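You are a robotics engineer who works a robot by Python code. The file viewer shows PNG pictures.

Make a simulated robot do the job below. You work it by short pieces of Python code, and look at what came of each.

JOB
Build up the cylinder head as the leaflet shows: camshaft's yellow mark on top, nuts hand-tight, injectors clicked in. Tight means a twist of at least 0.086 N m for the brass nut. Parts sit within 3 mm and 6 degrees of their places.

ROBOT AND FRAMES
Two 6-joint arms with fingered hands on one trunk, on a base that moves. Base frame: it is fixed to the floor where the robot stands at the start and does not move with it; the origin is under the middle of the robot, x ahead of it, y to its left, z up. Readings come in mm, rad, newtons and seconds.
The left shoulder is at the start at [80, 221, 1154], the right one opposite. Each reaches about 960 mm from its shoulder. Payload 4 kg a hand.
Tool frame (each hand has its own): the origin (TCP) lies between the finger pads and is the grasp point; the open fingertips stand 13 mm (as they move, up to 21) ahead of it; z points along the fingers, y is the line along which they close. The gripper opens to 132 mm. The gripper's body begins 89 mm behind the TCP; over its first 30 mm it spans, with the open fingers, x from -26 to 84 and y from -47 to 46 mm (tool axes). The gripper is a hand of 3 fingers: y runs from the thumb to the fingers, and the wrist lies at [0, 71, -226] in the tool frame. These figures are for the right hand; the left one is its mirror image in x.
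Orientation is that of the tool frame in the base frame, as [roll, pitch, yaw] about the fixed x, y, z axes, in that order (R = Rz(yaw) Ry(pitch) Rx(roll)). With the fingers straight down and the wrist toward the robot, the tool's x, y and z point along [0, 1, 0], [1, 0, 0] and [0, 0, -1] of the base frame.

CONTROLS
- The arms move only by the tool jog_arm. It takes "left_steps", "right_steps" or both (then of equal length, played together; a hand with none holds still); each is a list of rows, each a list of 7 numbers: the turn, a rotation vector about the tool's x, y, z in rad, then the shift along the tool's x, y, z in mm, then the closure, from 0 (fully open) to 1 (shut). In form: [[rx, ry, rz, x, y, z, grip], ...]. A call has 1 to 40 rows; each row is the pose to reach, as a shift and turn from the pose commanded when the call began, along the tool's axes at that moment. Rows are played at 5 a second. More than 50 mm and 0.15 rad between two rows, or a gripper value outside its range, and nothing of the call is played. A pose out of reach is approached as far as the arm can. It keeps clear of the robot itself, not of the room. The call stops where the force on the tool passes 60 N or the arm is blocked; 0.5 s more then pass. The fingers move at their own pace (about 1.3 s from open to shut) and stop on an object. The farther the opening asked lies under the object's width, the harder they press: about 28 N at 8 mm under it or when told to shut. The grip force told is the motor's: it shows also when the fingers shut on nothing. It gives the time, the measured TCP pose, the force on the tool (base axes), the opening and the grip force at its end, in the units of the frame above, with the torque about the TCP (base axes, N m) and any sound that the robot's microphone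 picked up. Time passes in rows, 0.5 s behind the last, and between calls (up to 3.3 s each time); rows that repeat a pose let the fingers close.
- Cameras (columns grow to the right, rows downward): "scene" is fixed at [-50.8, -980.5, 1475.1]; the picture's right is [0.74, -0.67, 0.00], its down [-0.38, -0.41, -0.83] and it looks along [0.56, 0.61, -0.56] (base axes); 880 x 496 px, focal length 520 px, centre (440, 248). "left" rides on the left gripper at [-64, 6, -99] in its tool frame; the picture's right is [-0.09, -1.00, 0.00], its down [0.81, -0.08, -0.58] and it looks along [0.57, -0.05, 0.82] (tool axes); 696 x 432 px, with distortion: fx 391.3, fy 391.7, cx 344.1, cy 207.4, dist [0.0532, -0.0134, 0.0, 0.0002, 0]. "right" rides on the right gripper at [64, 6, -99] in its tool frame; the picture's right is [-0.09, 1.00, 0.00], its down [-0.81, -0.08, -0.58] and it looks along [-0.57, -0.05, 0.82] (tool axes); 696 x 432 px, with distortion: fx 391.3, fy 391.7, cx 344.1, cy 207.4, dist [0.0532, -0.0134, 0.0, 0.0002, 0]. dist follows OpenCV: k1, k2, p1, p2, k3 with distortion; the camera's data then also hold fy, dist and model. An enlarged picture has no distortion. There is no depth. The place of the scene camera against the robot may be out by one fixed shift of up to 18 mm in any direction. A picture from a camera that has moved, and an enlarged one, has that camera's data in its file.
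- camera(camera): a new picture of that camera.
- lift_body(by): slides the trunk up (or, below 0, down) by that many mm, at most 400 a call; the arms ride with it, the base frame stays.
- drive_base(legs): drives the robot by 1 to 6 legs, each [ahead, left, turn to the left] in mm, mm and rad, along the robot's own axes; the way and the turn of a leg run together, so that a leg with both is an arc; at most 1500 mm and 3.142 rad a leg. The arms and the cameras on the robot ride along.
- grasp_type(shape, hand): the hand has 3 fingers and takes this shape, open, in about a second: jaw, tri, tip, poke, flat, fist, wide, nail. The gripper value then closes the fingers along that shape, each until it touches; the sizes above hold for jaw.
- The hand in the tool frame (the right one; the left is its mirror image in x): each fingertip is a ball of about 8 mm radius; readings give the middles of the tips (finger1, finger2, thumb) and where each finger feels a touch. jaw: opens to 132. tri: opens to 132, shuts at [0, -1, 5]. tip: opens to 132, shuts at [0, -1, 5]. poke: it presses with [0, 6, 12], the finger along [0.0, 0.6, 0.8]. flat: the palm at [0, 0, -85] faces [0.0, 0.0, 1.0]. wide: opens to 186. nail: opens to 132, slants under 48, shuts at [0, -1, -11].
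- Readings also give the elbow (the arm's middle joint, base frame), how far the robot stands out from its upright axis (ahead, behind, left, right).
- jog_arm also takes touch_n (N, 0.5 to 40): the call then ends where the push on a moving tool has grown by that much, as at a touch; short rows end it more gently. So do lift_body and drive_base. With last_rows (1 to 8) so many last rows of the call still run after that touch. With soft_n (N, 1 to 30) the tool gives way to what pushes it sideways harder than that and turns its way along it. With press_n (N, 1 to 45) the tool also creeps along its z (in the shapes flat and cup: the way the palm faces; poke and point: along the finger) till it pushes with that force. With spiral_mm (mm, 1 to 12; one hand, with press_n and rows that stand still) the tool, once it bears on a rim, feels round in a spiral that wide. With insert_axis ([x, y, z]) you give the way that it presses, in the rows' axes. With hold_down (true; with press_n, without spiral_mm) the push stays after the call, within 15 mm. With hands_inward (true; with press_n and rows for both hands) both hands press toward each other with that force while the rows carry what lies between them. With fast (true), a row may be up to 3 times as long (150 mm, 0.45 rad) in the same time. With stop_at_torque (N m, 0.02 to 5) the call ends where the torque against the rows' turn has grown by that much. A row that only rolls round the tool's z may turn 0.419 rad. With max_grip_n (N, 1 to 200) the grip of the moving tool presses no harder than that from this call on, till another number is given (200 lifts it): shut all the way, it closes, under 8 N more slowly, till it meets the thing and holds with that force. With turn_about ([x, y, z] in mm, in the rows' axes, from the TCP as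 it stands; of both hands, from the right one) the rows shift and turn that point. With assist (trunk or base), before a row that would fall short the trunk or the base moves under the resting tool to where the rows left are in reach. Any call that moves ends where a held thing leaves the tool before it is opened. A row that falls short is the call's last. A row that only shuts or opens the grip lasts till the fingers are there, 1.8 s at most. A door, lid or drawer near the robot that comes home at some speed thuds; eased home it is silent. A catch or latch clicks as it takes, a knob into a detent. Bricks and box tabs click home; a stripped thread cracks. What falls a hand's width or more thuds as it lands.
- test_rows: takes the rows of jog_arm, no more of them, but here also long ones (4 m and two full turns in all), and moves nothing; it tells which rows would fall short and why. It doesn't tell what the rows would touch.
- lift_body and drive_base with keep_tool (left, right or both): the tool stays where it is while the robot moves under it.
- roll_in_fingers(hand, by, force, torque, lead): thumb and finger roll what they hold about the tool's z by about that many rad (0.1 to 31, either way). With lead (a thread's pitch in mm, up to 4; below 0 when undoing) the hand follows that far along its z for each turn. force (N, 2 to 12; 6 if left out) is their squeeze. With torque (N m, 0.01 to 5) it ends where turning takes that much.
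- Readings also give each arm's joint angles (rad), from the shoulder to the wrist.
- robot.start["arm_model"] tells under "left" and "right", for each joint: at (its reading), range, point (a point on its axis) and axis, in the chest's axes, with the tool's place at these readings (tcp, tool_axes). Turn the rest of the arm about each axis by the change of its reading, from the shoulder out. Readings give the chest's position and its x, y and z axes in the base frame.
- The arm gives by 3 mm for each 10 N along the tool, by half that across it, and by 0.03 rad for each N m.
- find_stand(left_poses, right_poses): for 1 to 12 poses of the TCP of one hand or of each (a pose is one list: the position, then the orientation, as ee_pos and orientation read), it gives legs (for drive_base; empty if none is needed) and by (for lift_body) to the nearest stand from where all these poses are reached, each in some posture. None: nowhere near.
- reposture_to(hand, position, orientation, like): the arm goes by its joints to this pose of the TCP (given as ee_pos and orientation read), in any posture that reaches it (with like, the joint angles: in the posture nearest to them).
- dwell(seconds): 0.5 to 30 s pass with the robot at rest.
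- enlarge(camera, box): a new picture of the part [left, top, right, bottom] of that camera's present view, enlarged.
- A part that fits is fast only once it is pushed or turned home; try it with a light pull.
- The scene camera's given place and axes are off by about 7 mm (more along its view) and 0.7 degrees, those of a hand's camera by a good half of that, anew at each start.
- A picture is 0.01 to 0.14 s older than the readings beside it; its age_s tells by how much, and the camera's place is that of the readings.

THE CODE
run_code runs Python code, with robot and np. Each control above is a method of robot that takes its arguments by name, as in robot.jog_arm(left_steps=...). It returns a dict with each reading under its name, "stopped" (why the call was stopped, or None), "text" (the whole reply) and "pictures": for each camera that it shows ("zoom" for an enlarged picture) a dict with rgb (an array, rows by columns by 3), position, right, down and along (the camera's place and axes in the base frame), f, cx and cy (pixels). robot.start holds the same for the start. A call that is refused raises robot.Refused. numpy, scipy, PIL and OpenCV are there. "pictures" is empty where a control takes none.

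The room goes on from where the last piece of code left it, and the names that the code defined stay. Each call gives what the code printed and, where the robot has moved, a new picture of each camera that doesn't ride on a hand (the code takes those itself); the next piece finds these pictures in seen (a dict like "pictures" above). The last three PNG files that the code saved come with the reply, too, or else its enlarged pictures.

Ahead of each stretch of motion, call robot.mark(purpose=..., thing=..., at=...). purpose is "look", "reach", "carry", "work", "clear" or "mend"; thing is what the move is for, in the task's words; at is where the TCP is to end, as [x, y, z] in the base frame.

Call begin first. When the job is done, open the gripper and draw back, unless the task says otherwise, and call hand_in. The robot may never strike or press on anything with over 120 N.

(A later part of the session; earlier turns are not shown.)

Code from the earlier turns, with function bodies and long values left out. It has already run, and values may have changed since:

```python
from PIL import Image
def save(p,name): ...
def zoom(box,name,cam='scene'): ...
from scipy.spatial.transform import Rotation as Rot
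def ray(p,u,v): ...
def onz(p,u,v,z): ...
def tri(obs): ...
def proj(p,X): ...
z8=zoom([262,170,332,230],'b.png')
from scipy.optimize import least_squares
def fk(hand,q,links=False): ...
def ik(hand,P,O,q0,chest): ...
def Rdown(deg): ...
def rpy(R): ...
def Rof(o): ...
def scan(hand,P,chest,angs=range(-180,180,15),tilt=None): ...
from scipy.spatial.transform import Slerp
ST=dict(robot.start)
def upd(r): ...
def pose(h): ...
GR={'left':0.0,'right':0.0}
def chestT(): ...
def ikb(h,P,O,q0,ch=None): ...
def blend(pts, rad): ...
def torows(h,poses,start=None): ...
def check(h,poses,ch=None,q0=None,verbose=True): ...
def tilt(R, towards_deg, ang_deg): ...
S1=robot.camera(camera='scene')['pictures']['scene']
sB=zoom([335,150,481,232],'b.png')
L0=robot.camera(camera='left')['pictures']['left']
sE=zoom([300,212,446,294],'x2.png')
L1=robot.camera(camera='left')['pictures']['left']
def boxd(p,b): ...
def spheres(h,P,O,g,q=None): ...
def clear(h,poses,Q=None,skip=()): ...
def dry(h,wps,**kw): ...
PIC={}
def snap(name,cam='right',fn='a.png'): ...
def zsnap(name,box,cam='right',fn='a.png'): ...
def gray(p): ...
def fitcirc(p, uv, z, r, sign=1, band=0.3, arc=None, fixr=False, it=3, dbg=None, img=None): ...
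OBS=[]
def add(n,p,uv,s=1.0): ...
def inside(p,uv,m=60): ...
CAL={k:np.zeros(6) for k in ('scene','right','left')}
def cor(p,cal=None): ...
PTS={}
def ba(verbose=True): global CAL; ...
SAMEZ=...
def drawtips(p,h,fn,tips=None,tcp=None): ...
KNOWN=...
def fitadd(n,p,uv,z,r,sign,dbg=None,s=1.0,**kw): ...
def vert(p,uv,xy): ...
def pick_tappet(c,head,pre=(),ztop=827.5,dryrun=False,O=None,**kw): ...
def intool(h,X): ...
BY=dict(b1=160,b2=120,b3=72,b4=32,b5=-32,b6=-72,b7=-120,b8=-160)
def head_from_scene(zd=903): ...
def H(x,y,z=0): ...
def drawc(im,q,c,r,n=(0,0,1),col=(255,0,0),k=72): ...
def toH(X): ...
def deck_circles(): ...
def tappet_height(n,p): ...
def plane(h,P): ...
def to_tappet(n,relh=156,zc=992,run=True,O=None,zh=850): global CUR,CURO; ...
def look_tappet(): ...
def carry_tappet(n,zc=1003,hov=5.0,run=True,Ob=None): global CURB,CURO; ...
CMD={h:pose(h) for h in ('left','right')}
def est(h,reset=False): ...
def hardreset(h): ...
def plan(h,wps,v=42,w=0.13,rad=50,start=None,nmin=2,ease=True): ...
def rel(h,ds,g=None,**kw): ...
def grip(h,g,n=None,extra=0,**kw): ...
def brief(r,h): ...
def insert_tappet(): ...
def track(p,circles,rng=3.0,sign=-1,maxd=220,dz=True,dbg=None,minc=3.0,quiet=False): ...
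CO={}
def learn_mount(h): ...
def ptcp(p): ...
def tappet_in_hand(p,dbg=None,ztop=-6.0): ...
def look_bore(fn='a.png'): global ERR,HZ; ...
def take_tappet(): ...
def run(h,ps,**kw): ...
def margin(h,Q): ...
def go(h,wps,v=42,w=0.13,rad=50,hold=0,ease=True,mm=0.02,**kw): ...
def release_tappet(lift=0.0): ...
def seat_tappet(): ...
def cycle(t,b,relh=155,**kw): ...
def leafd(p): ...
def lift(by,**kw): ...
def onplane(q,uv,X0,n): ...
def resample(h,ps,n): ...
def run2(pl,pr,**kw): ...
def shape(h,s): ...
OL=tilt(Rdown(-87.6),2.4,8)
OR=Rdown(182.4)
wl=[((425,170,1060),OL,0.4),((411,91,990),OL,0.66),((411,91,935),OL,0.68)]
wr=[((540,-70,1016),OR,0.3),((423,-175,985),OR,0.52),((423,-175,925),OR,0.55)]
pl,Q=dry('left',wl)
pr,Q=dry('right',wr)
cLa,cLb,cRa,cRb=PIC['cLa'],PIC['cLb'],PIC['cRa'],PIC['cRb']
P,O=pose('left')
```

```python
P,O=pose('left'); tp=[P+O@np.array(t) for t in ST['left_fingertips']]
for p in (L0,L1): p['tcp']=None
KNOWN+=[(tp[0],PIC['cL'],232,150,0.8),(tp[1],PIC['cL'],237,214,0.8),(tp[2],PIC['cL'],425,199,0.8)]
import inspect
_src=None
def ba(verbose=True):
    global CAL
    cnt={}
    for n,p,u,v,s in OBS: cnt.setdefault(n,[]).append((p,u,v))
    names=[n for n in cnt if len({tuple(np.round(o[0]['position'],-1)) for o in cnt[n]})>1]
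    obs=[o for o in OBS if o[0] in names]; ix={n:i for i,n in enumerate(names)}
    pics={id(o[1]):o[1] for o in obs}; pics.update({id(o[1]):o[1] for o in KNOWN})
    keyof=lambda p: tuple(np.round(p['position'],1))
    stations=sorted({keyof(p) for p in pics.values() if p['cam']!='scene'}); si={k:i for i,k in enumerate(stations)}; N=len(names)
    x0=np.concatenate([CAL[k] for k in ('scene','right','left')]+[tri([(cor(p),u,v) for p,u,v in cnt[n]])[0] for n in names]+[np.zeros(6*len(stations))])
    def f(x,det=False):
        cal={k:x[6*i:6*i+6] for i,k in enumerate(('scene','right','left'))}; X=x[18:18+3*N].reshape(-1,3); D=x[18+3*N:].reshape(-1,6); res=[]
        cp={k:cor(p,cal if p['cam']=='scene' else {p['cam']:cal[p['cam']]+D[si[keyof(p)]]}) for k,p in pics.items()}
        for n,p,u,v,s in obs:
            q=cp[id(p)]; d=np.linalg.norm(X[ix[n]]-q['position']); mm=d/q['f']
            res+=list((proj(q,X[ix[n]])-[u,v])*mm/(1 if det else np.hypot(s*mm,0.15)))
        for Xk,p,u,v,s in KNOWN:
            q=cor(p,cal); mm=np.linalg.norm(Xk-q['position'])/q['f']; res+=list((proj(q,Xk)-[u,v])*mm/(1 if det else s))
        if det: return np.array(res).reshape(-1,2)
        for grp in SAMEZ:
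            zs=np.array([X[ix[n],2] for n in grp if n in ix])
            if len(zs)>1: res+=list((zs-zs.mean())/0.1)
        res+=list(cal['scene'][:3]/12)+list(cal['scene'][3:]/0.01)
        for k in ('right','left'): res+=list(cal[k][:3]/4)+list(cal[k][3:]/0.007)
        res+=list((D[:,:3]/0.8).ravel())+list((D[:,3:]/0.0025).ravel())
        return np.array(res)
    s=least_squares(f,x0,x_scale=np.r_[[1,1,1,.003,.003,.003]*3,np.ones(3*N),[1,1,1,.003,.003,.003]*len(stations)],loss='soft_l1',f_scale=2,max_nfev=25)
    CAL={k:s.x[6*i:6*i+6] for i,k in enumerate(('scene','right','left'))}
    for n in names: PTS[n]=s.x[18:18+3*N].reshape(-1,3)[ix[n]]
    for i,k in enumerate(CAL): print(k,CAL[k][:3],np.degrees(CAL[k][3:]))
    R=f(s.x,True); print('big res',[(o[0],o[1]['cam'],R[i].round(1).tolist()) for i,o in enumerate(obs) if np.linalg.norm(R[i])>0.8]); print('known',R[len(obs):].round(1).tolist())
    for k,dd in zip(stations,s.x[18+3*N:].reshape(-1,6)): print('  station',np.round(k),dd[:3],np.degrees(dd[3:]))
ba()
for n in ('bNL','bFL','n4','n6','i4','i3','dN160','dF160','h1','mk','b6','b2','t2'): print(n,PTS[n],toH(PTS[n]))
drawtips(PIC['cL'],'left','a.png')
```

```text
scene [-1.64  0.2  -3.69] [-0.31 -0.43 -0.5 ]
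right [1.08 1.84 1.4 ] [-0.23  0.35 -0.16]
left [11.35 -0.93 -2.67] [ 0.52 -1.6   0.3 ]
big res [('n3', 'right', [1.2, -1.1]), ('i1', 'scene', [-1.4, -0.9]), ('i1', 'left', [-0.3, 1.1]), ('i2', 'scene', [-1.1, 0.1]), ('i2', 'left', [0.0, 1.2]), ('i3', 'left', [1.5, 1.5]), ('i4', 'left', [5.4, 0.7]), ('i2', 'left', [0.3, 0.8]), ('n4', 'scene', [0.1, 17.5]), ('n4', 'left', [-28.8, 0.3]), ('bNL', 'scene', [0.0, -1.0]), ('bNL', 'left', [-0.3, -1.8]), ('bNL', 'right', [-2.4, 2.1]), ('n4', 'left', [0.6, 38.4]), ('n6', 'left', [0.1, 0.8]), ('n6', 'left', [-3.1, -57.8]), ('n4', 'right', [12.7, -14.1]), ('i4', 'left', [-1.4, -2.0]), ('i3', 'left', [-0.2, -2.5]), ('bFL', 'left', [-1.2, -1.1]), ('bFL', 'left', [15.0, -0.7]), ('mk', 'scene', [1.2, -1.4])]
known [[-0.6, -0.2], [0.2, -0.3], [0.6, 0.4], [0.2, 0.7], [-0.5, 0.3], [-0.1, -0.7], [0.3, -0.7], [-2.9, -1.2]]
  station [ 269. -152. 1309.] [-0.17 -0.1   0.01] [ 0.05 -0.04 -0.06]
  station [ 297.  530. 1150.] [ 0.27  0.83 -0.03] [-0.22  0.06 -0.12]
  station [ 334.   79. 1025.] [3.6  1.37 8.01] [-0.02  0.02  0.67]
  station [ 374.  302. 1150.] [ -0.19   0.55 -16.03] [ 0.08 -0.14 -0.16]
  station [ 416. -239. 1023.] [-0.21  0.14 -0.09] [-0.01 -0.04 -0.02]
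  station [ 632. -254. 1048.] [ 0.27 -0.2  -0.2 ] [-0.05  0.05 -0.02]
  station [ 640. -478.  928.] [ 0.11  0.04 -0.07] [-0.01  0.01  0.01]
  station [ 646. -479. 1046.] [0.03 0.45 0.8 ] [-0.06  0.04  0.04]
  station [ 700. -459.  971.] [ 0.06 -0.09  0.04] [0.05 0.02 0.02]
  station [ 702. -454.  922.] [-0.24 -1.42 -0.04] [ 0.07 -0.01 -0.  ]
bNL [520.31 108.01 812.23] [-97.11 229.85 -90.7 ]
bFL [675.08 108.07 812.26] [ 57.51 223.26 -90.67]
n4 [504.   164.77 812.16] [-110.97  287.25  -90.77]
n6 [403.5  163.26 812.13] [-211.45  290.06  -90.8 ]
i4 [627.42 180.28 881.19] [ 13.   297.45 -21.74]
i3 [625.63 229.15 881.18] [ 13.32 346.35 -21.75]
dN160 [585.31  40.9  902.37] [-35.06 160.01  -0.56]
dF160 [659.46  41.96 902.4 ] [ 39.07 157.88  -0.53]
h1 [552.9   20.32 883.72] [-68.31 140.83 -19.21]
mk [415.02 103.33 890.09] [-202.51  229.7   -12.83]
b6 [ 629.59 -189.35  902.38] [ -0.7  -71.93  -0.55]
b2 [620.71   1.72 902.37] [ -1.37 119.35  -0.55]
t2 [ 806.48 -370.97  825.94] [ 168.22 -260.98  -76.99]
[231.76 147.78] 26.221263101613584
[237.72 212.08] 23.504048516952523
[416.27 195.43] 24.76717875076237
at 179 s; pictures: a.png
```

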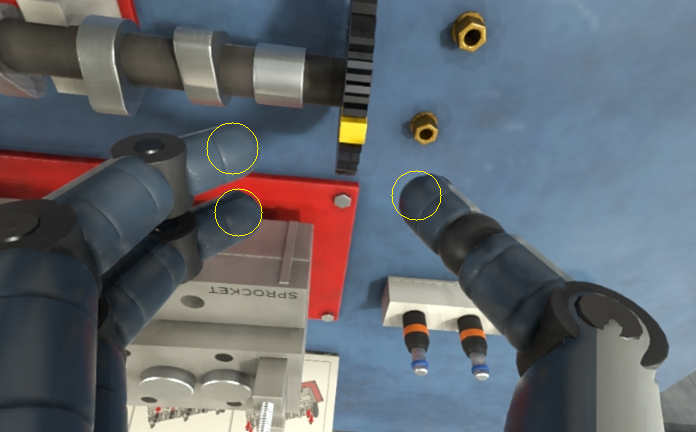

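```python
OBS=[o for o in OBS if not (o[1] is cLa and o[0] in('n4','n6'))]
add('n6',cLa,(459,264)); add('n5',cLa,(550,75))
CAL={'scene':np.r_[-5.5,4.2,-4.2,np.radians([-.09,-.21,-.56])],'right':np.r_[1.4,1.8,.6,np.radians([-.34,.13,-.03])],'left':np.r_[4,0,0,0,0,0.]}
ba()
for n in ('bNL','bFL','n4','n6','i4','i3','dN160','dF160','h1','mk','b6','b2','t2'): print(n,PTS[n],toH(PTS[n]))
drawtips(PIC['cL'],'left','a.png')
```

```text
scene [-3.98  3.66 -5.81] [-0.12 -0.32 -0.53]
right [1.28 1.68 0.8 ] [-0.41  0.21 -0.09]
left [ 6.78 -2.88  0.98] [ 0.15 -0.17 -0.51]
big res [('n3', 'right', [1.0, -0.2]), ('n6', 'left', [-0.9, 2.2]), ('n4', 'right', [-0.4, 3.6]), ('bFL', 'left', [-0.4, 1.1]), ('bFL', 'left', [0.2, -2.4])]
known [[-0.5, -0.0], [-0.0, 0.2], [0.4, 0.2], [0.1, 0.3], [-0.0, 0.2], [0.5, -0.7], [0.2, -0.0], [-0.7, 0.2]]
  station [ 269. -152. 1309.] [-0.18 -0.29 -0.02] [ 0.12 -0.04 -0.04]
  station [ 297.  530. 1150.] [-0.26  0.18 -0.17] [-0.05 -0.08 -0.01]
  station [ 334.   79. 1025.] [ 0.84 -0.2  -0.15] [0.02 0.06 0.04]
  station [ 374.  302. 1150.] [-0.28  0.38  0.12] [ 0.02 -0.   -0.12]
  station [ 416. -239. 1023.] [-0.24  0.27 -0.24] [-0.11 -0.06  0.01]
  station [ 632. -254. 1048.] [ 0.32  0.14 -0.11] [-0.05  0.04 -0.01]
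  station [ 640. -478.  928.] [0.14 0.07 0.01] [-0.01  0.01 -0.  ]
  station [ 646. -479. 1046.] [0.1  0.38 0.53] [-0.06  0.05  0.01]
  station [ 700. -459.  971.] [-0.04  0.01  0.03] [0.04 0.02 0.01]
  station [ 702. -454.  922.] [-0.39 -1.22 -0.04] [ 0.06 -0.02 -0.  ]
bNL [520.   108.06 812.42] [-97.42 229.91 -90.51]
bFL [678.62 114.42 812.41] [ 61.33 229.45 -90.52]
n4 [521.97 195.99 813.91] [-91.68 317.68 -89.02]
n6 [455.43 150.71 813.91] [-160.1   275.3   -89.02]
i4 [632.85 188.38 879.32] [ 18.77 305.31 -23.61]
i3 [630.62 238.23 879.32] [ 18.69 355.21 -23.61]
dN160 [585.74  41.89 902.99] [-34.58 160.98   0.06]
dF160 [661.33  44.93 902.98] [ 41.07 160.77   0.06]
h1 [552.54  20.25 884.98] [-68.69 140.79 -17.95]
mk [410.85  98.44 892.75] [-206.88  224.99  -10.18]
b6 [ 629.71 -188.95  902.99] [ -0.57 -71.54   0.06]
b2 [621.34   3.12 902.98] [ -0.68 120.72   0.06]
t2 [ 807.17 -370.92  826.47] [ 168.91 -260.96  -76.46]
[233.49 147.71] 27.29165193548655
[237.61 213.96] 24.346572644830065
[422.71 199.72] 25.400852570307638
at 179 s; pictures: a.png
```

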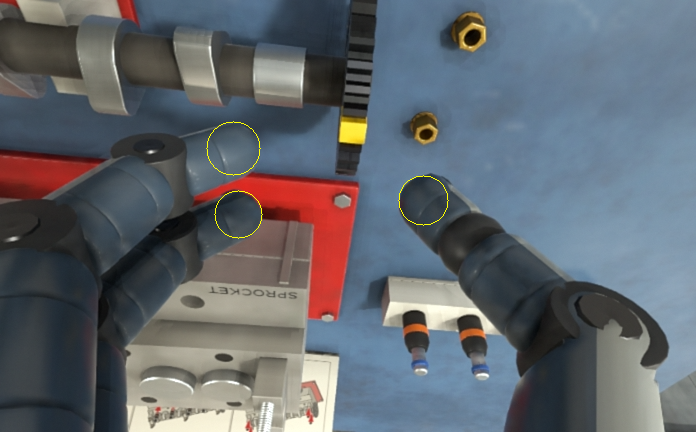

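```python
ZD=PTS['b6'][2]; HC,HA,sc=head_from_scene(ZD); print(HC,HA,sc,ZD)
# axis from silhouette midlines: planes through each camera
def midplane(q,pairs):
    ds=[]
    for a,b in pairs:
        d=ray(q,*a)[1]+ray(q,*b)[1]; ds.append(d/np.linalg.norm(d))
    return ds
qR=cor(cRa); qL=cor(cLa); qE=cor(sE)
dR=midplane(qR,[((270,150),(358,150)),((291,340),(381,340))]); dL=midplane(qL,[((122,85),(122,201)),((220,92),(214,210))])
print([np.degrees(np.arccos(ray(qL,122,85)[1]@ray(qL,122,201)[1]))])
def lineres(x):
    M=np.array([x[0],-125,x[1]]); a=np.radians(x[2]); ax=np.array([-np.sin(a),np.cos(a),0]); res=[]
    for o,d in [(qR['position'],d) for d in dR]+[(qL['position'],d) for d in dL]+[ray(qE,622,399)]:
        n=np.cross(d,ax); n/=np.linalg.norm(n); res.append((M-o)@n)
    v=PTS['mk']-M; res.append(v@np.array([ax[1],-ax[0],0])+1.0)
    return np.array(res)
s=least_squares(lineres,[420,850,2.4]); print(s.x,s.fun)
a=np.radians(s.x[2]); ax=np.array([-np.sin(a),np.cos(a),0]); ex=np.array([ax[1],-ax[0],0]); M=np.array([s.x[0],-125,s.x[1]])
def cylhit(q,uv,r):
    o,d=ray(q,*uv); w=o-M; dp=d-ax*(d@ax); wp=w-ax*(w@ax); A_=dp@dp;B_=2*dp@wp;C_=wp@wp-r*r; t=(-B_-np.sqrt(max(B_*B_-4*A_*C_,0)))/(2*A_); return round((o+t*d-M)@ax,1)
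def silr(q,uv):
    o,d=ray(q,*uv); n=np.cross(d,ax); n/=np.linalg.norm(n); return round(abs((M-o)@n),1)
print('radii shaft',silr(qR,(270,150)),silr(qR,(358,150)),'journal',silr(qL,(122,85)),silr(qL,(122,201)),'collar',silr(qR,(274,303)),silr(qR,(388,295)),'base',silr(qR,(235,80)),silr(qR,(261,230)),silr(qR,(384,220)),'nose',silr(qR,(411,60)),'sprocket',silr(qL,(300,343)))
print('lobe6',cylhit(qR,(295,59),16),cylhit(qR,(295,126),16),'collars',cylhit(qR,(332,325),17),cylhit(qR,(332,334),17),cylhit(qR,(340,403),17),cylhit(qR,(340,411),17))
print('journal1',cylhit(qL,(118,145),13),cylhit(qL,(215,150),13),'sprocket',cylhit(qL,(295,195),41),cylhit(qL,(347,197),41),'end',(onplane(qE,(622,399),M,np.array([0,0,1.]))-M)@ax)
```

```text
[ 626.6  -116.85] 2.494632077113416 1.0010718505953817 902.985172766497
[np.float64(7.456110146583285)]
[420.83 853.04   2.32] [ 0.01  0.05 -0.2   0.24 -0.03  0.07]
radii shaft 10.4 10.4 journal 12.2 12.6 collar 15.4 15.4 base 15.7 15.6 15.5 nose 23.6 sprocket 41.1
lobe6 -80.8 -67.6 collars -18.5 -15.9 6.1 8.9
journal1 180.4 200.7 sprocket 217.8 227.3 end -205.4942839504656
at 179 s; pictures: none, as the robot has not moved
```

```python
qb=cor(PIC['i1c']); print('pedestal top',[toH(onz(qb,*uv,ZD+25)).round(1).tolist() for uv in ((104,97),(118,158),(508,68),(503,134),(232,88),(374,78))])
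CO['left']=(CO['right'][0]*[-1,1,1],np.diag([-1,1,1.])@CO['right'][1]@np.diag([-1,1,1.]))
print(ptcp(cLa)[0],pose('left')[0],Rot.from_matrix(ptcp(cLa)[1]@pose('left')[1].T).as_rotvec(), ptcp(cRa)[0],pose('right')[0])
MC=M-2.8*ax
def C(x,y,z): return MC+ex*x+ax*y+np.array([0,0,z])
OR=Rdown(182.3); OL=tilt(Rdown(-87.7),2.3,8)
PR=C(0,-32.3,-4)-OR@np.array([0,1,5]); PL=C(0,225,31)-OL@np.array([0,0,4.6]); print(PR,PL)
def bestpose(h,p=None):
    P,O=pose(h)
    return (P if p is None else 0.5*(P+ptcp(p)[0]))
DR=PR-ptcp(cRa)[0]; DL=PL-ptcp(cLa)[0]
pr=plan('right',[(CMD['right'][0]+DR*[1,1,0.4],OR,0.6),(CMD['right'][0]+DR,OR,0.62)],v=16,rad=15)
pl=plan('left',[(CMD['left'][0]+DL*[1,1,0.3],OL,0.74),(CMD['left'][0]+DL,OL,0.76)],v=16,rad=15)
run2(pl,pr)
def drawcam(p,fn,d=np.zeros(3),Cf=None,tips=None):
    Cf=C if Cf is None else Cf
    im=p['rgb'].copy(); q=cor(p); n=Cf(0,1,0)-Cf(0,0,0)
    for y,r in [(-13.6,15.5),(-11,15.5),(11,15.5),(13.6,15.5),(-38.5,15.6),(-25.5,15.6),(182,12.5),(202,12.5),(220.3,41.5),(229.8,41.5),(-202,12.5)]:
        if (Cf(0,y,0)-q['position'])@q['along']>20: drawc(im,q,Cf(0,y,0)+d,r,n,k=48)
    Image.fromarray(im).save(fn)
p1=zsnap('cR2',[190,20,500,280],'right',None); p2=zsnap('cL2',[190,0,500,330],'left',None); drawcam(p1,'a.png'); drawcam(p2,'b.png')
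print(ptcp(p1)[0]-PR,ptcp(p2)[0]-PL)
```

```text
pedestal top [[37.3, -10.5, 25.0], [37.7, 6.7, 25.0], [-37.1, -10.5, 25.0], [-37.3, 7.3, 25.0], [13.3, -10.4, 25.0], [-12.8, -10.4, 25.0]]
[411.01  88.42 934.99] [410.8  90.  934.2] [0. 0. 0.] [ 419.46 -174.77  922.13] [ 419.6 -174.8  922.2]
[ 423.25 -160.03  854.04] [411.2   96.99 888.6 ]
t=181.6 left pos=[408.6  98.1 888.6] head=272.5 z=[0.143, 0.005, -0.99] F=[0.2, 0.3, -0.4] T=[-0.03, 0.01, 0.01] w=30.9 gf=0.0 
t=181.6 right pos=[ 425.9 -159.9  855. ] head=181.9 z=[0.004, 0.002, -1.0] F=[-0.5, -0.2, -0.1] T=[-0.02, 0.02, 0.0] w=51.0 gf=0.1 
[4.09 2.27 1.84] [-1.65 -0.63  1.12]
at 182 s; pictures: scene, a.png, b.png
```

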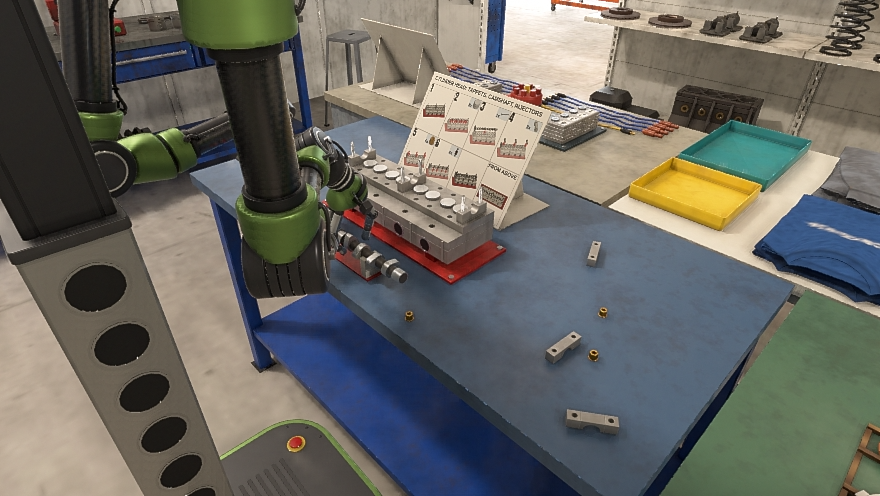

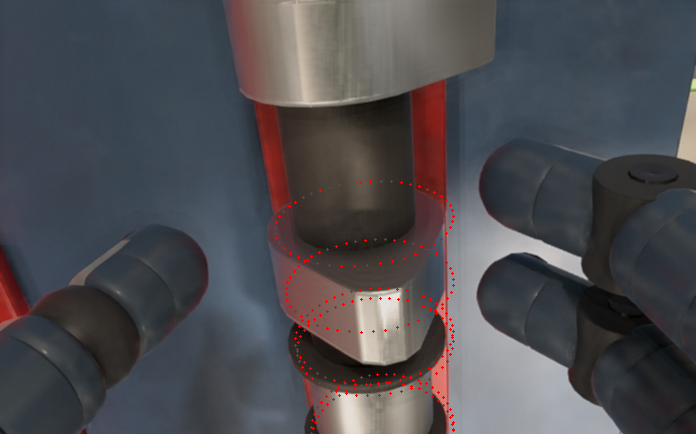

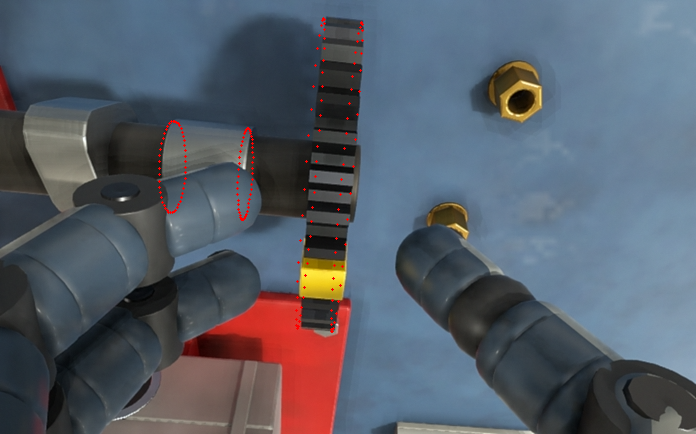

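```python
def cylhit(q,uv,r,M_=None,ax_=None):
    M_=MC if M_ is None else M_; ax_=ax if ax_ is None else ax_
    o,d=ray(q,*uv); w=o-M_; dp=d-ax_*(d@ax_); wp=w-ax_*(w@ax_); A_=dp@dp;B_=2*dp@wp;C_=wp@wp-r*r; t=(-B_-np.sqrt(max(B_*B_-4*A_*C_,0)))/(2*A_); X=o+t*d-M_; return np.array([X@ex,X@ax_,X[2]]).round(1)
q=cor(p1)
print('nose5',cylhit(q,(378,290),24),cylhit(q,(388,363),24),'lobe6 far edge',cylhit(q,(330,106),15.6),'shaft/lobe5',cylhit(q,(356,249),10.5))
def sil(q,uv):
    o,d=ray(q,*uv); n=np.cross(d,ax); n/=np.linalg.norm(n); return round((MC-o)@n,1)
print(sil(q,(281,140)),sil(q,(412,140)),sil(q,(269,220)),sil(q,(444,215)))
q=cor(cRa); print('before nose5',cylhit(q,(338,249),24),cylhit(q,(339,304),24),cylhit(q,(295,126),15.6),cylhit(q,(322,226),10.5))
P,O=ptcp(p1); print('tcp in shaft frame',[(P-MC)@ex,(P-MC)@ax,(P-MC)[2]])
```

```text
nose5 [ -1.8 -39.2  23.9] [ -2.4 -25.3  23.9] lobe6 far edge [  2.7 -63.7  15.4] shaft/lobe5 [  1.3 -38.5  10.4]
-12.0 9.1 -16.2 14.1
before nose5 [ -4.3 -39.4  23.6] [ -3.2 -25.5  23.8] [  2.5 -64.7  15.4] [ -0.5 -39.5  10.5]
tcp in shaft frame [np.float64(5.174840956602797), np.float64(-30.19832932651466), np.float64(2.842099741299535)]
at 182 s; pictures: none, as the robot has not moved
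```

```python
def rel2(dl,dr,gl=None,gr=None,**kw):
    def mk(h,ds,g):
        P,O=CMD[h]; gs=[GR[h] if g is None else g]*len(ds) if not isinstance(g,(list,tuple)) else g
        return [(P+np.array(d,float),O,gg) for d,gg in zip(ds,gs)]
    return run2(mk('left',dl,gl),mk('right',dr,gr),**kw)
dl=np.array([1.5,1.0,-1.2]); dr=np.array([-2.6,-2.2,-1.8])
robot.mark(purpose='reach',thing='camshaft',at=PR.round().tolist())
r=rel2([dl]*4,[dr]*4,[0.8,0.84,0.84,1],[0.66,0.70,0.70,1],max_grip_n=24)
print(ST['left_fingertips'],ST['right_fingertips'])
p1=zsnap('cR3',[190,20,500,280],'right',None); p2=zsnap('cL3',[190,0,500,330],'left',None); drawcam(p1,'a.png'); drawcam(p2,'b.png')
print(ptcp(p1)[0]-PR,ptcp(p2)[0]-PL)
```

```text
t=184.1 left pos=[410.7  99.8 887.6] head=272.5 z=[0.142, 0.003, -0.99] F=[0.08, -0.36, 0.09] T=[-0.03, 0.03, -0.04] w=4.5 gf=23.9 
    {'left_touch': [[-12.1, 5.9, 4.8], [11.7, 5.7, 4.8], [0.0, -2.5, 2.8]], 'right_touch': [[9.2, 12.4, 4.3], [-9.4, 14.6, 4.0], [0.3, -16.1, 1.9]]}
t=184.1 right pos=[ 422.5 -160.9  852.7] head=181.9 z=[0.002, 0.0, -1.0] F=[-0.52, -0.42, -0.1] T=[0.02, 0.06, 0.01] w=27.5 gf=16.8 
    {'left_touch': [[-12.1, 5.9, 4.8], [11.7, 5.7, 4.8], [0.0, -2.5, 2.8]], 'right_touch': [[9.2, 12.4, 4.3], [-9.4, 14.6, 4.0], [0.3, -16.1, 1.9]]}
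[[-11.5, 11.2, 5.4], [11.9, 10.7, 5.5], [0.2, -9.4, 2.9]] [[12.2, 15.9, 5.0], [-11.5, 19.2, 5.5], [0.1, -22.5, 3.4]]
[-0.4   0.25 -1.99] [ 1.7   0.18 -1.62]
at 184 s; pictures: scene, a.png, b.png
```

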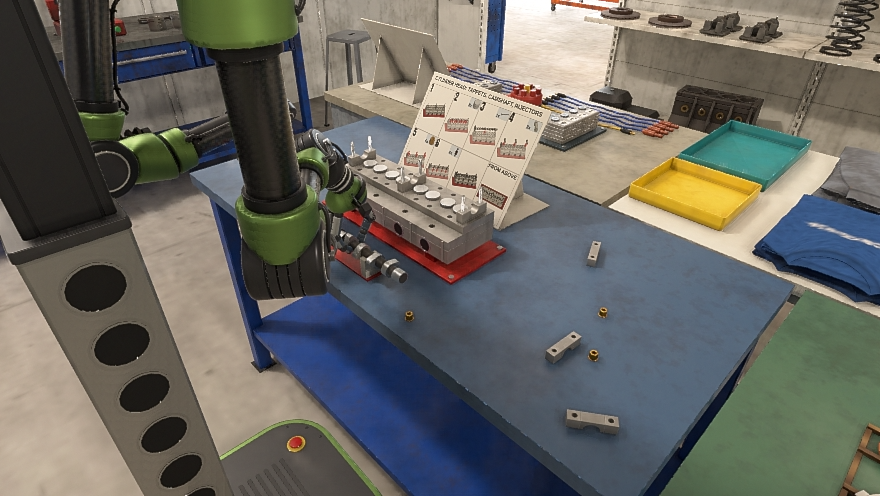

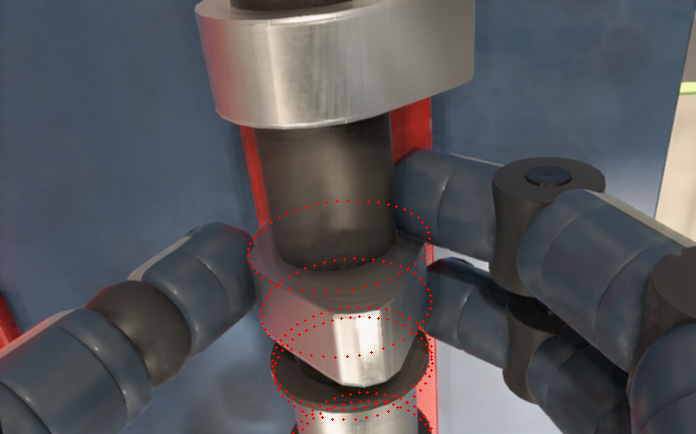

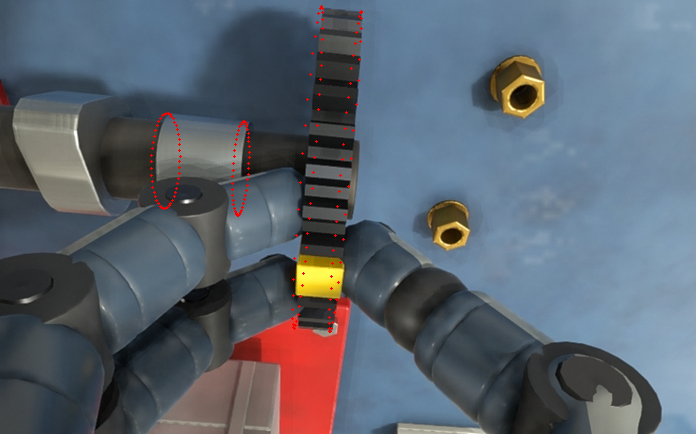

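```python
robot.mark(purpose='carry',thing='camshaft',at=H(1,-32,26).round().tolist())
ds=[[0,0,z] for z in (2,5,10,16,23,28)]
r=rel2(ds,ds); print(ST['left_fingertips'],ST['right_fingertips'])
p1=zsnap('cR4',[190,20,500,280],'right',None); p2=zsnap('cL4',[190,0,500,330],'left',None); 
drawcam(p1,'a.png',ptcp(p1)[0]-ptcp(PIC['cR3'])[0]); drawcam(p2,'b.png',ptcp(p2)[0]-ptcp(PIC['cL3'])[0])
```

```text
t=185.8 left pos=[410.   99.1 915.8] head=272.5 z=[0.142, 0.003, -0.99] F=[-0.1, -1.3, -4.9] T=[-0.02, 0.01, 0.03] w=4.6 gf=24.2 
    {'left_touch': [[-11.4, 6.1, 5.1], [12.4, 6.4, 5.6], [-0.2, -2.2, 3.1]], 'right_touch': [[10.5, 12.0, 5.2], [-9.3, 15.0, 5.4], [0.0, -16.6, 3.4]]}
t=185.8 right pos=[ 423.4 -160.2  881.5] head=181.9 z=[0.004, 0.0, -1.0] F=[-0.3, 2.2, -16.2] T=[-0.02, -0.01, -0.02] w=25.7 gf=23.6 
    {'left_touch': [[-11.4, 6.1, 5.1], [12.4, 6.4, 5.6], [-0.2, -2.2, 3.1]], 'right_touch': [[10.5, 12.0, 5.2], [-9.3, 15.0, 5.4], [0.0, -16.6, 3.4]]}
[[-11.5, 11.2, 5.4], [11.9, 10.7, 5.5], [0.2, -9.4, 2.9]] [[12.2, 15.9, 5.0], [-11.7, 19.9, 6.1], [-0.2, -21.7, 3.2]]
at 186 s; pictures: scene, a.png, b.png
```

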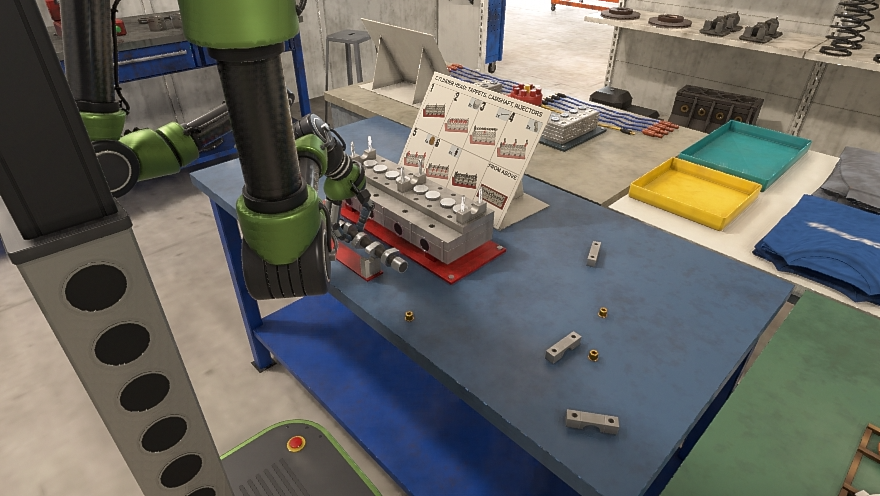

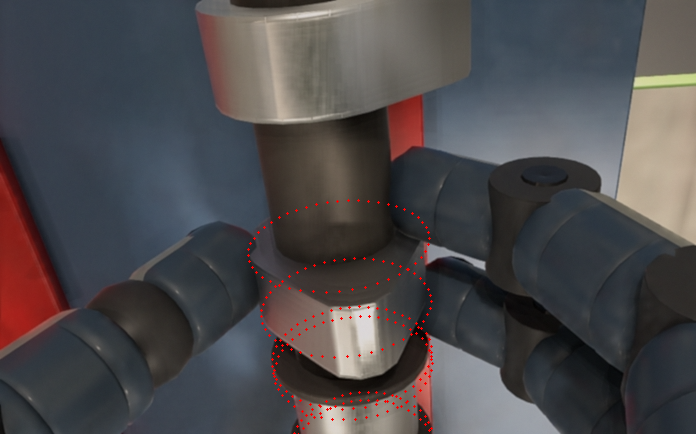

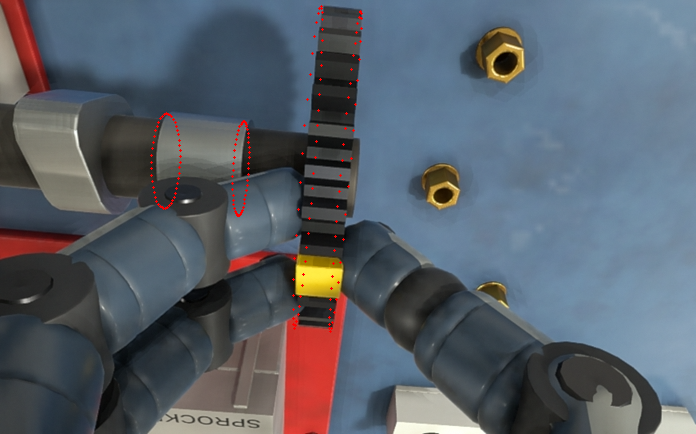

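```python
a2=np.radians(HA); Rz=Rot.from_rotvec([0,0,a2-a]).as_matrix()
GRIP0={h:ptcp(PIC[k])[0] for h,k in (('left','cL3'),('right','cR3'))}
def camdelta(h,yl):
    return H(0,yl,25)-C(0,yl,0)
Dr=camdelta('right',-32)-[0,0,28]; Dl=camdelta('left',225)-[0,0,28]; print(Dr,Dl)
top=1002-881
def path(D): return [np.array([8,0,80.]),np.array([D[0]*0.45,D[1]*0.45,top]),np.array([D[0],D[1],top]),np.array([D[0],D[1],D[2]+22])]
pr=plan('right',[(CMD['right'][0]+d,None,None) for d in path(Dr)],v=24,rad=45)
P0r=CMD['right'][0]; pl=[]
for P,O,g in pr:
    d=P-P0r; f=np.clip(d[0]/Dr[0],0,1); pl.append((CMD['left'][0]+d+f*(Dl-Dr),CMD['left'][1],1.0))
for h,ps in (('left',pl),('right',pr)):
    e,Q=check(h,ps); print(clear(h,ps,Q,skip=('cam','spr')))
print(np.array([p[0]-P0r+C(0,0,28) for p in pr]).round())
r=run2(pl,pr)
snap('cR5','right','a.png'); snap('cL5','left','b.png')
```

```text
[205.76  10.95  46.94] [204.96  10.92  46.94]
left rows 15 ikerr 0.0 qmin [ 0.09 -0.4   1.81 -0.73 -1.9  -1.94] qmax [ 0.13  0.2   2.34 -0.68 -1.59 -1.71] low elbow [ 161.   -4. 1088.]
{'ped1': (16, 'fing', 14)}
right rows 15 ikerr 0.0 qmin [-0.96 -0.1   1.52 -0.56 -1.52 -2.57] qmax [-0.63  0.33  2.01 -0.38 -1.26 -2.2 ] low elbow [ 159. -447. 1088.]
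{'head': (34, 'fing', 14), 'ped2': (-2, 'fing', 13)}
[[ 422. -128.  892.]
 [ 424. -128.  915.]
 [ 429. -128.  938.]
 [ 440. -127.  959.]
 [ 458. -126.  974.]
 [ 479. -125.  985.]
 [ 501. -124.  993.]
 [ 524. -122.  999.]
 [ 547. -121. 1002.]
 [ 571. -120. 1002.]
 [ 594. -119. 1001.]
 [ 617. -117.  995.]
 [ 627. -117.  975.]
 [ 627. -117.  957.]
 [ 627. -117.  950.]]
t=189.2 left pos=[616.5 109.  982.5] head=272.2 z=[0.138, 0.005, -0.99] F=[-0.5, 2.1, -5.5] T=[0.0, 0.02, 0.03] w=4.6 gf=24.5 
    {'left_touch': [[-12.0, 5.0, 5.4], [10.8, 4.5, 5.0], [-0.9, -4.1, 4.0]], 'right_touch': [[9.3, 12.1, 5.1], [-8.1, 15.3, 6.6], [-0.6, -17.1, 3.9]]}
t=189.2 right pos=[ 631.5 -149.6  949.2] head=181.9 z=[0.002, 0.0, -1.0] F=[0.3, -0.8, -15.4] T=[0.01, 0.01, 0.0] w=25.2 gf=23.8 
    {'left_touch': [[-12.0, 5.0, 5.4], [10.8, 4.5, 5.0], [-0.9, -4.1, 4.0]], 'right_touch': [[9.3, 12.1, 5.1], [-8.1, 15.3, 6.6], [-0.6, -17.1, 3.9]]}
at 189 s; pictures: scene, a.png, b.png
```

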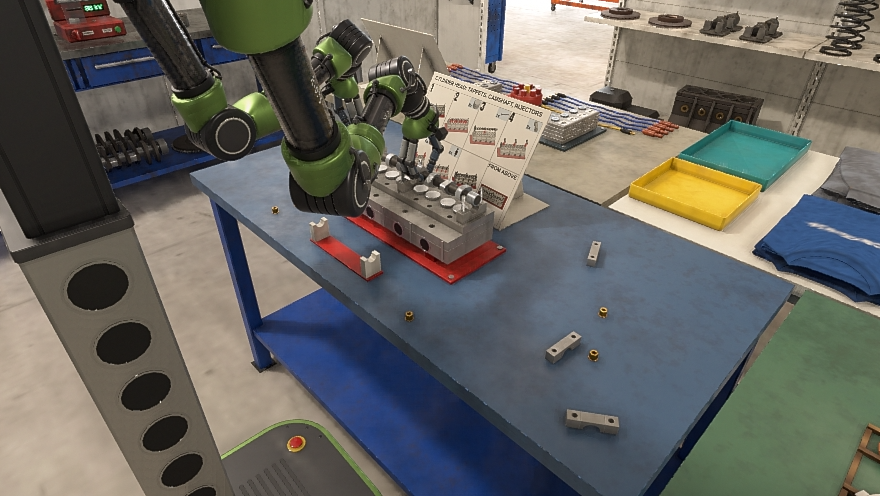

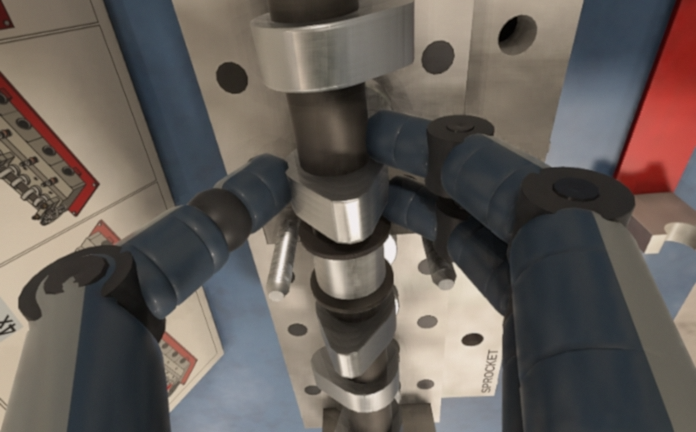

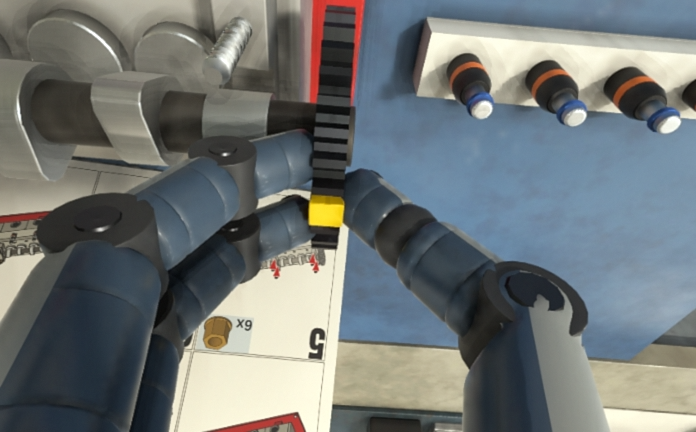

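```python
FILLED=set(BY)
def Hc(x,y,z): return H(x,y,z+25)
def camlook():
    global p1,p2,p3,p4,dR_
    p1=zsnap('cR6',[190,20,500,310],'right',None); p4=zsnap('cR7',[230,260,500,432],'right',None); p2=zsnap('cL6',[150,0,400,180],'left',None)
    dR_=track([p1,p4],deck_circles(),maxd=260)
    uv=proj(cor(S1),H(0,-185,40)); p3=zsnap('cS',[uv[0]-40,uv[1]-25,uv[0]+40,uv[1]+25],'scene',None)
camlook()
drawcam(p1,'a.png',dR_+[0,0,21],Hc); drawcam(p2,'b.png',np.array([0,0,21.]),Hc); drawcam(p3,'c.png',np.array([0,0,21.]),Hc)
im=np.array(Image.open('b.png')); q=cor(p2)
drawc(im,q,H(-27,192,61),2.6,col=(0,255,0),k=16); drawc(im,q,H(-27,192,25),4,col=(0,255,0),k=16); drawc(im,q,H(0,160,7.7),17.4,col=(0,255,0)); Image.fromarray(im).save('b.png')
```

```text
track [ 0.62 -1.57  0.7 ] inliers 166 / 186
at 189 s; pictures: a.png, c.png, b.png
```

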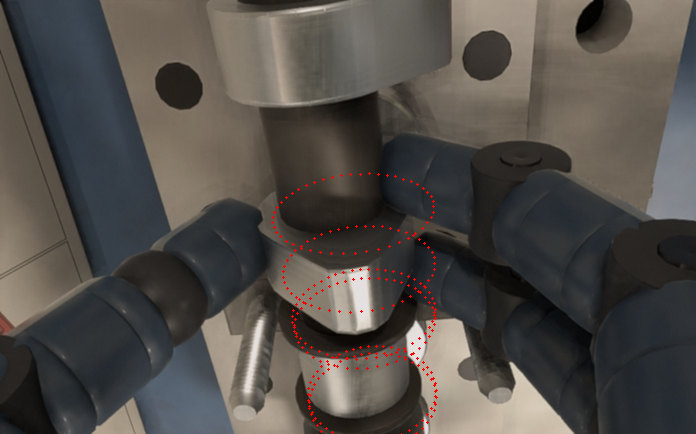

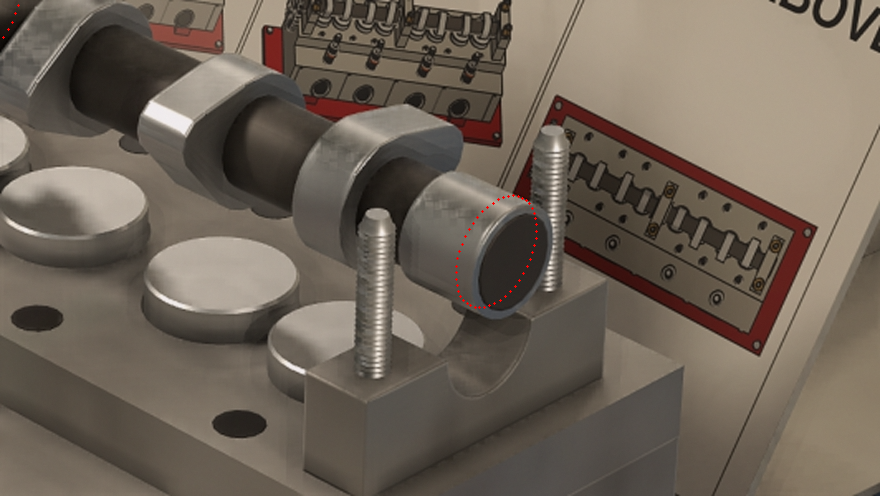

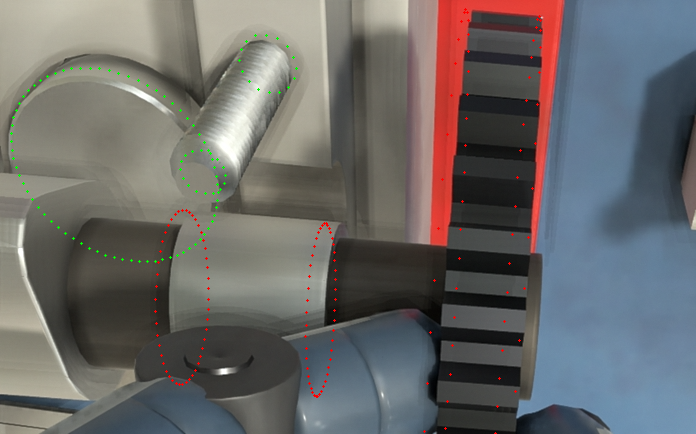

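```python
el=np.array([-0.3,-2.0,0]); er=np.array([-3.2,-2.0,0])
r=rel2([el*0.6+[0,0,-2],el+[0,0,-6],el+[0,0,-10]],[er*0.6+[0,0,-1.5],er+[0,0,-5],er+[0,0,-8.5]])
def camshow(hh):
    camlook(); drawcam(p1,'a.png',dR_+[0,0,hh],Hc); drawcam(p2,'b.png',np.array([0,0,hh]),Hc); drawcam(p3,'c.png',np.array([0,0,hh]),Hc)
    im=np.array(Image.open('b.png')); q=cor(p2)
    drawc(im,q,H(-27,192,61),2.6,col=(0,255,0),k=16); drawc(im,q,H(-27,192,25),4,col=(0,255,0),k=16); Image.fromarray(im).save('b.png')
camshow(11.)
```

```text
t=191.2 left pos=[615.5 106.4 975. ] head=272.2 z=[0.138, 0.005, -0.99] F=[0.0, -2.2, -4.7] T=[-0.03, -0.01, -0.02] w=4.5 gf=23.6 
    {'left_touch': [[-11.4, 5.0, 5.0], [11.6, 5.2, 5.3], [-0.4, -4.9, 3.6]], 'right_touch': [[8.8, 10.2, 5.7], [-7.5, 13.7, 5.5], [-0.4, -17.6, 4.2]]}
t=191.2 right pos=[ 627.6 -151.6  941.1] head=182.2 z=[-0.001, -0.0, -1.0] F=[-0.1, 2.7, -14.1] T=[0.0, 0.01, -0.09] w=25.0 gf=24.3 
    {'left_touch': [[-11.4, 5.0, 5.0], [11.6, 5.2, 5.3], [-0.4, -4.9, 3.6]], 'right_touch': [[8.8, 10.2, 5.7], [-7.5, 13.7, 5.5], [-0.4, -17.6, 4.2]]}
track [-1.25 -0.73  0.36] inliers 164 / 190
at 191 s; pictures: scene, a.png, c.png, b.png
```

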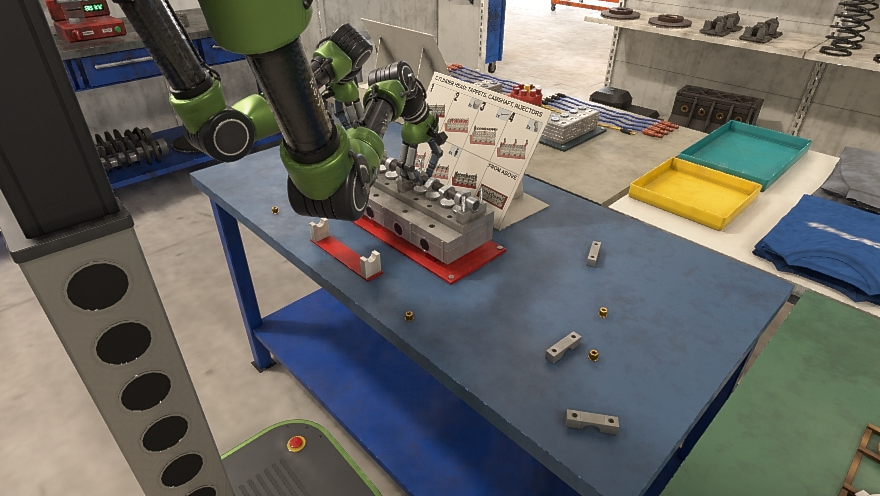

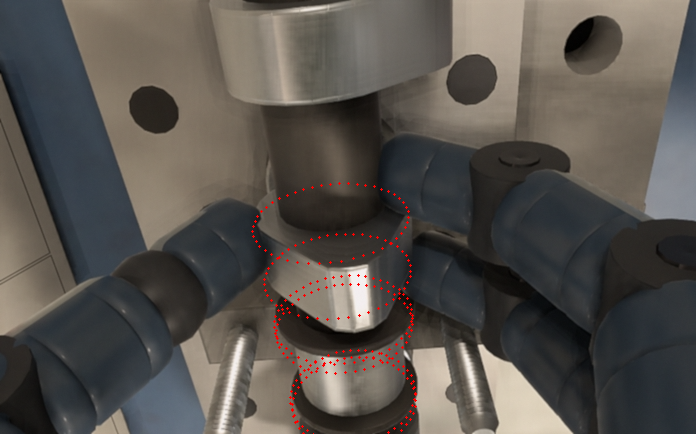

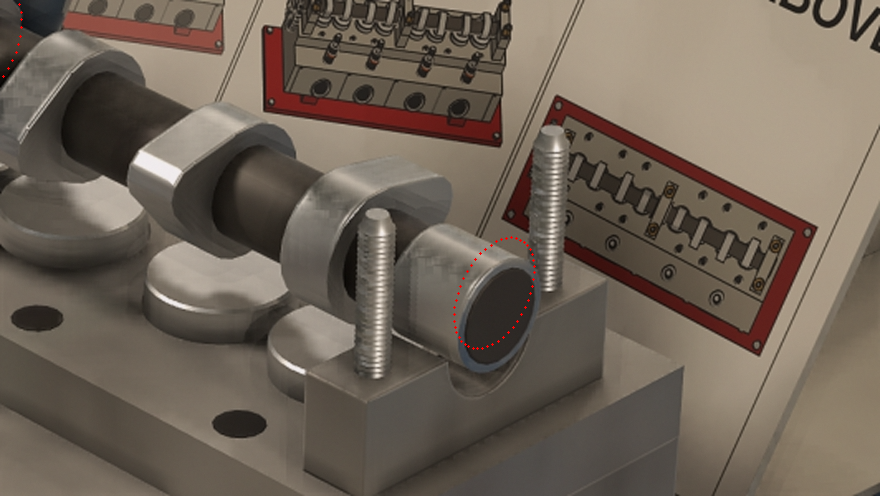

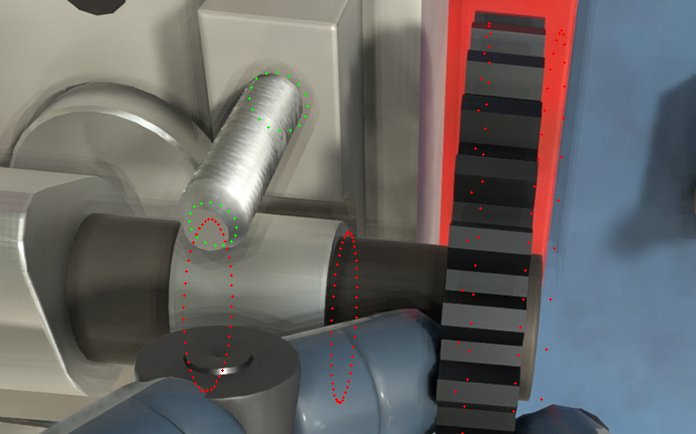

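```python
zs=np.array([2.5,5,7.5,10,12,14,15.5])
r=rel2([[0.2,0.4,-z] for z in zs],[[0.2,0.4,-z] for z in zs],touch_n=9)
camshow(0.)
```

```text
t=193.4 left pos=[617.5 108.  962.9] head=272.2 z=[0.138, 0.005, -0.99] F=[-0.6, -2.2, -3.4] T=[-0.09, 0.02, 0.01] w=4.6 gf=23.9 STOP: stopped in row 7 (right hand): the force on the tool changed by as much as was asked; the commanded pose now lies on the row's line, as far along as the tool got
    {'left_touch': [[-11.7, 5.2, 4.9], [10.8, 5.0, 5.1], [-0.3, -4.4, 3.0]], 'right_touch': [[9.4, 10.9, 4.7], [-8.7, 14.4, 5.4], [0.0, -16.3, 4.1]]}
t=193.4 right pos=[ 626.9 -152.7  932.8] head=182.2 z=[-0.003, -0.002, -1.0] F=[0.9, 3.1, -10.3] T=[0.03, 0.0, -0.1] w=25.2 gf=23.6 STOP: stopped in row 7 (right hand): the force on the tool changed by as much as was asked; the commanded pose now lies on the row's line, as far along as the tool got
    {'left_touch': [[-11.7, 5.2, 4.9], [10.8, 5.0, 5.1], [-0.3, -4.4, 3.0]], 'right_touch': [[9.4, 10.9, 4.7], [-8.7, 14.4, 5.4], [0.0, -16.3, 4.1]]}
track [-0.19 -0.61 -1.21] inliers 162 / 186
at 193 s; pictures: scene, a.png, c.png, b.png
```

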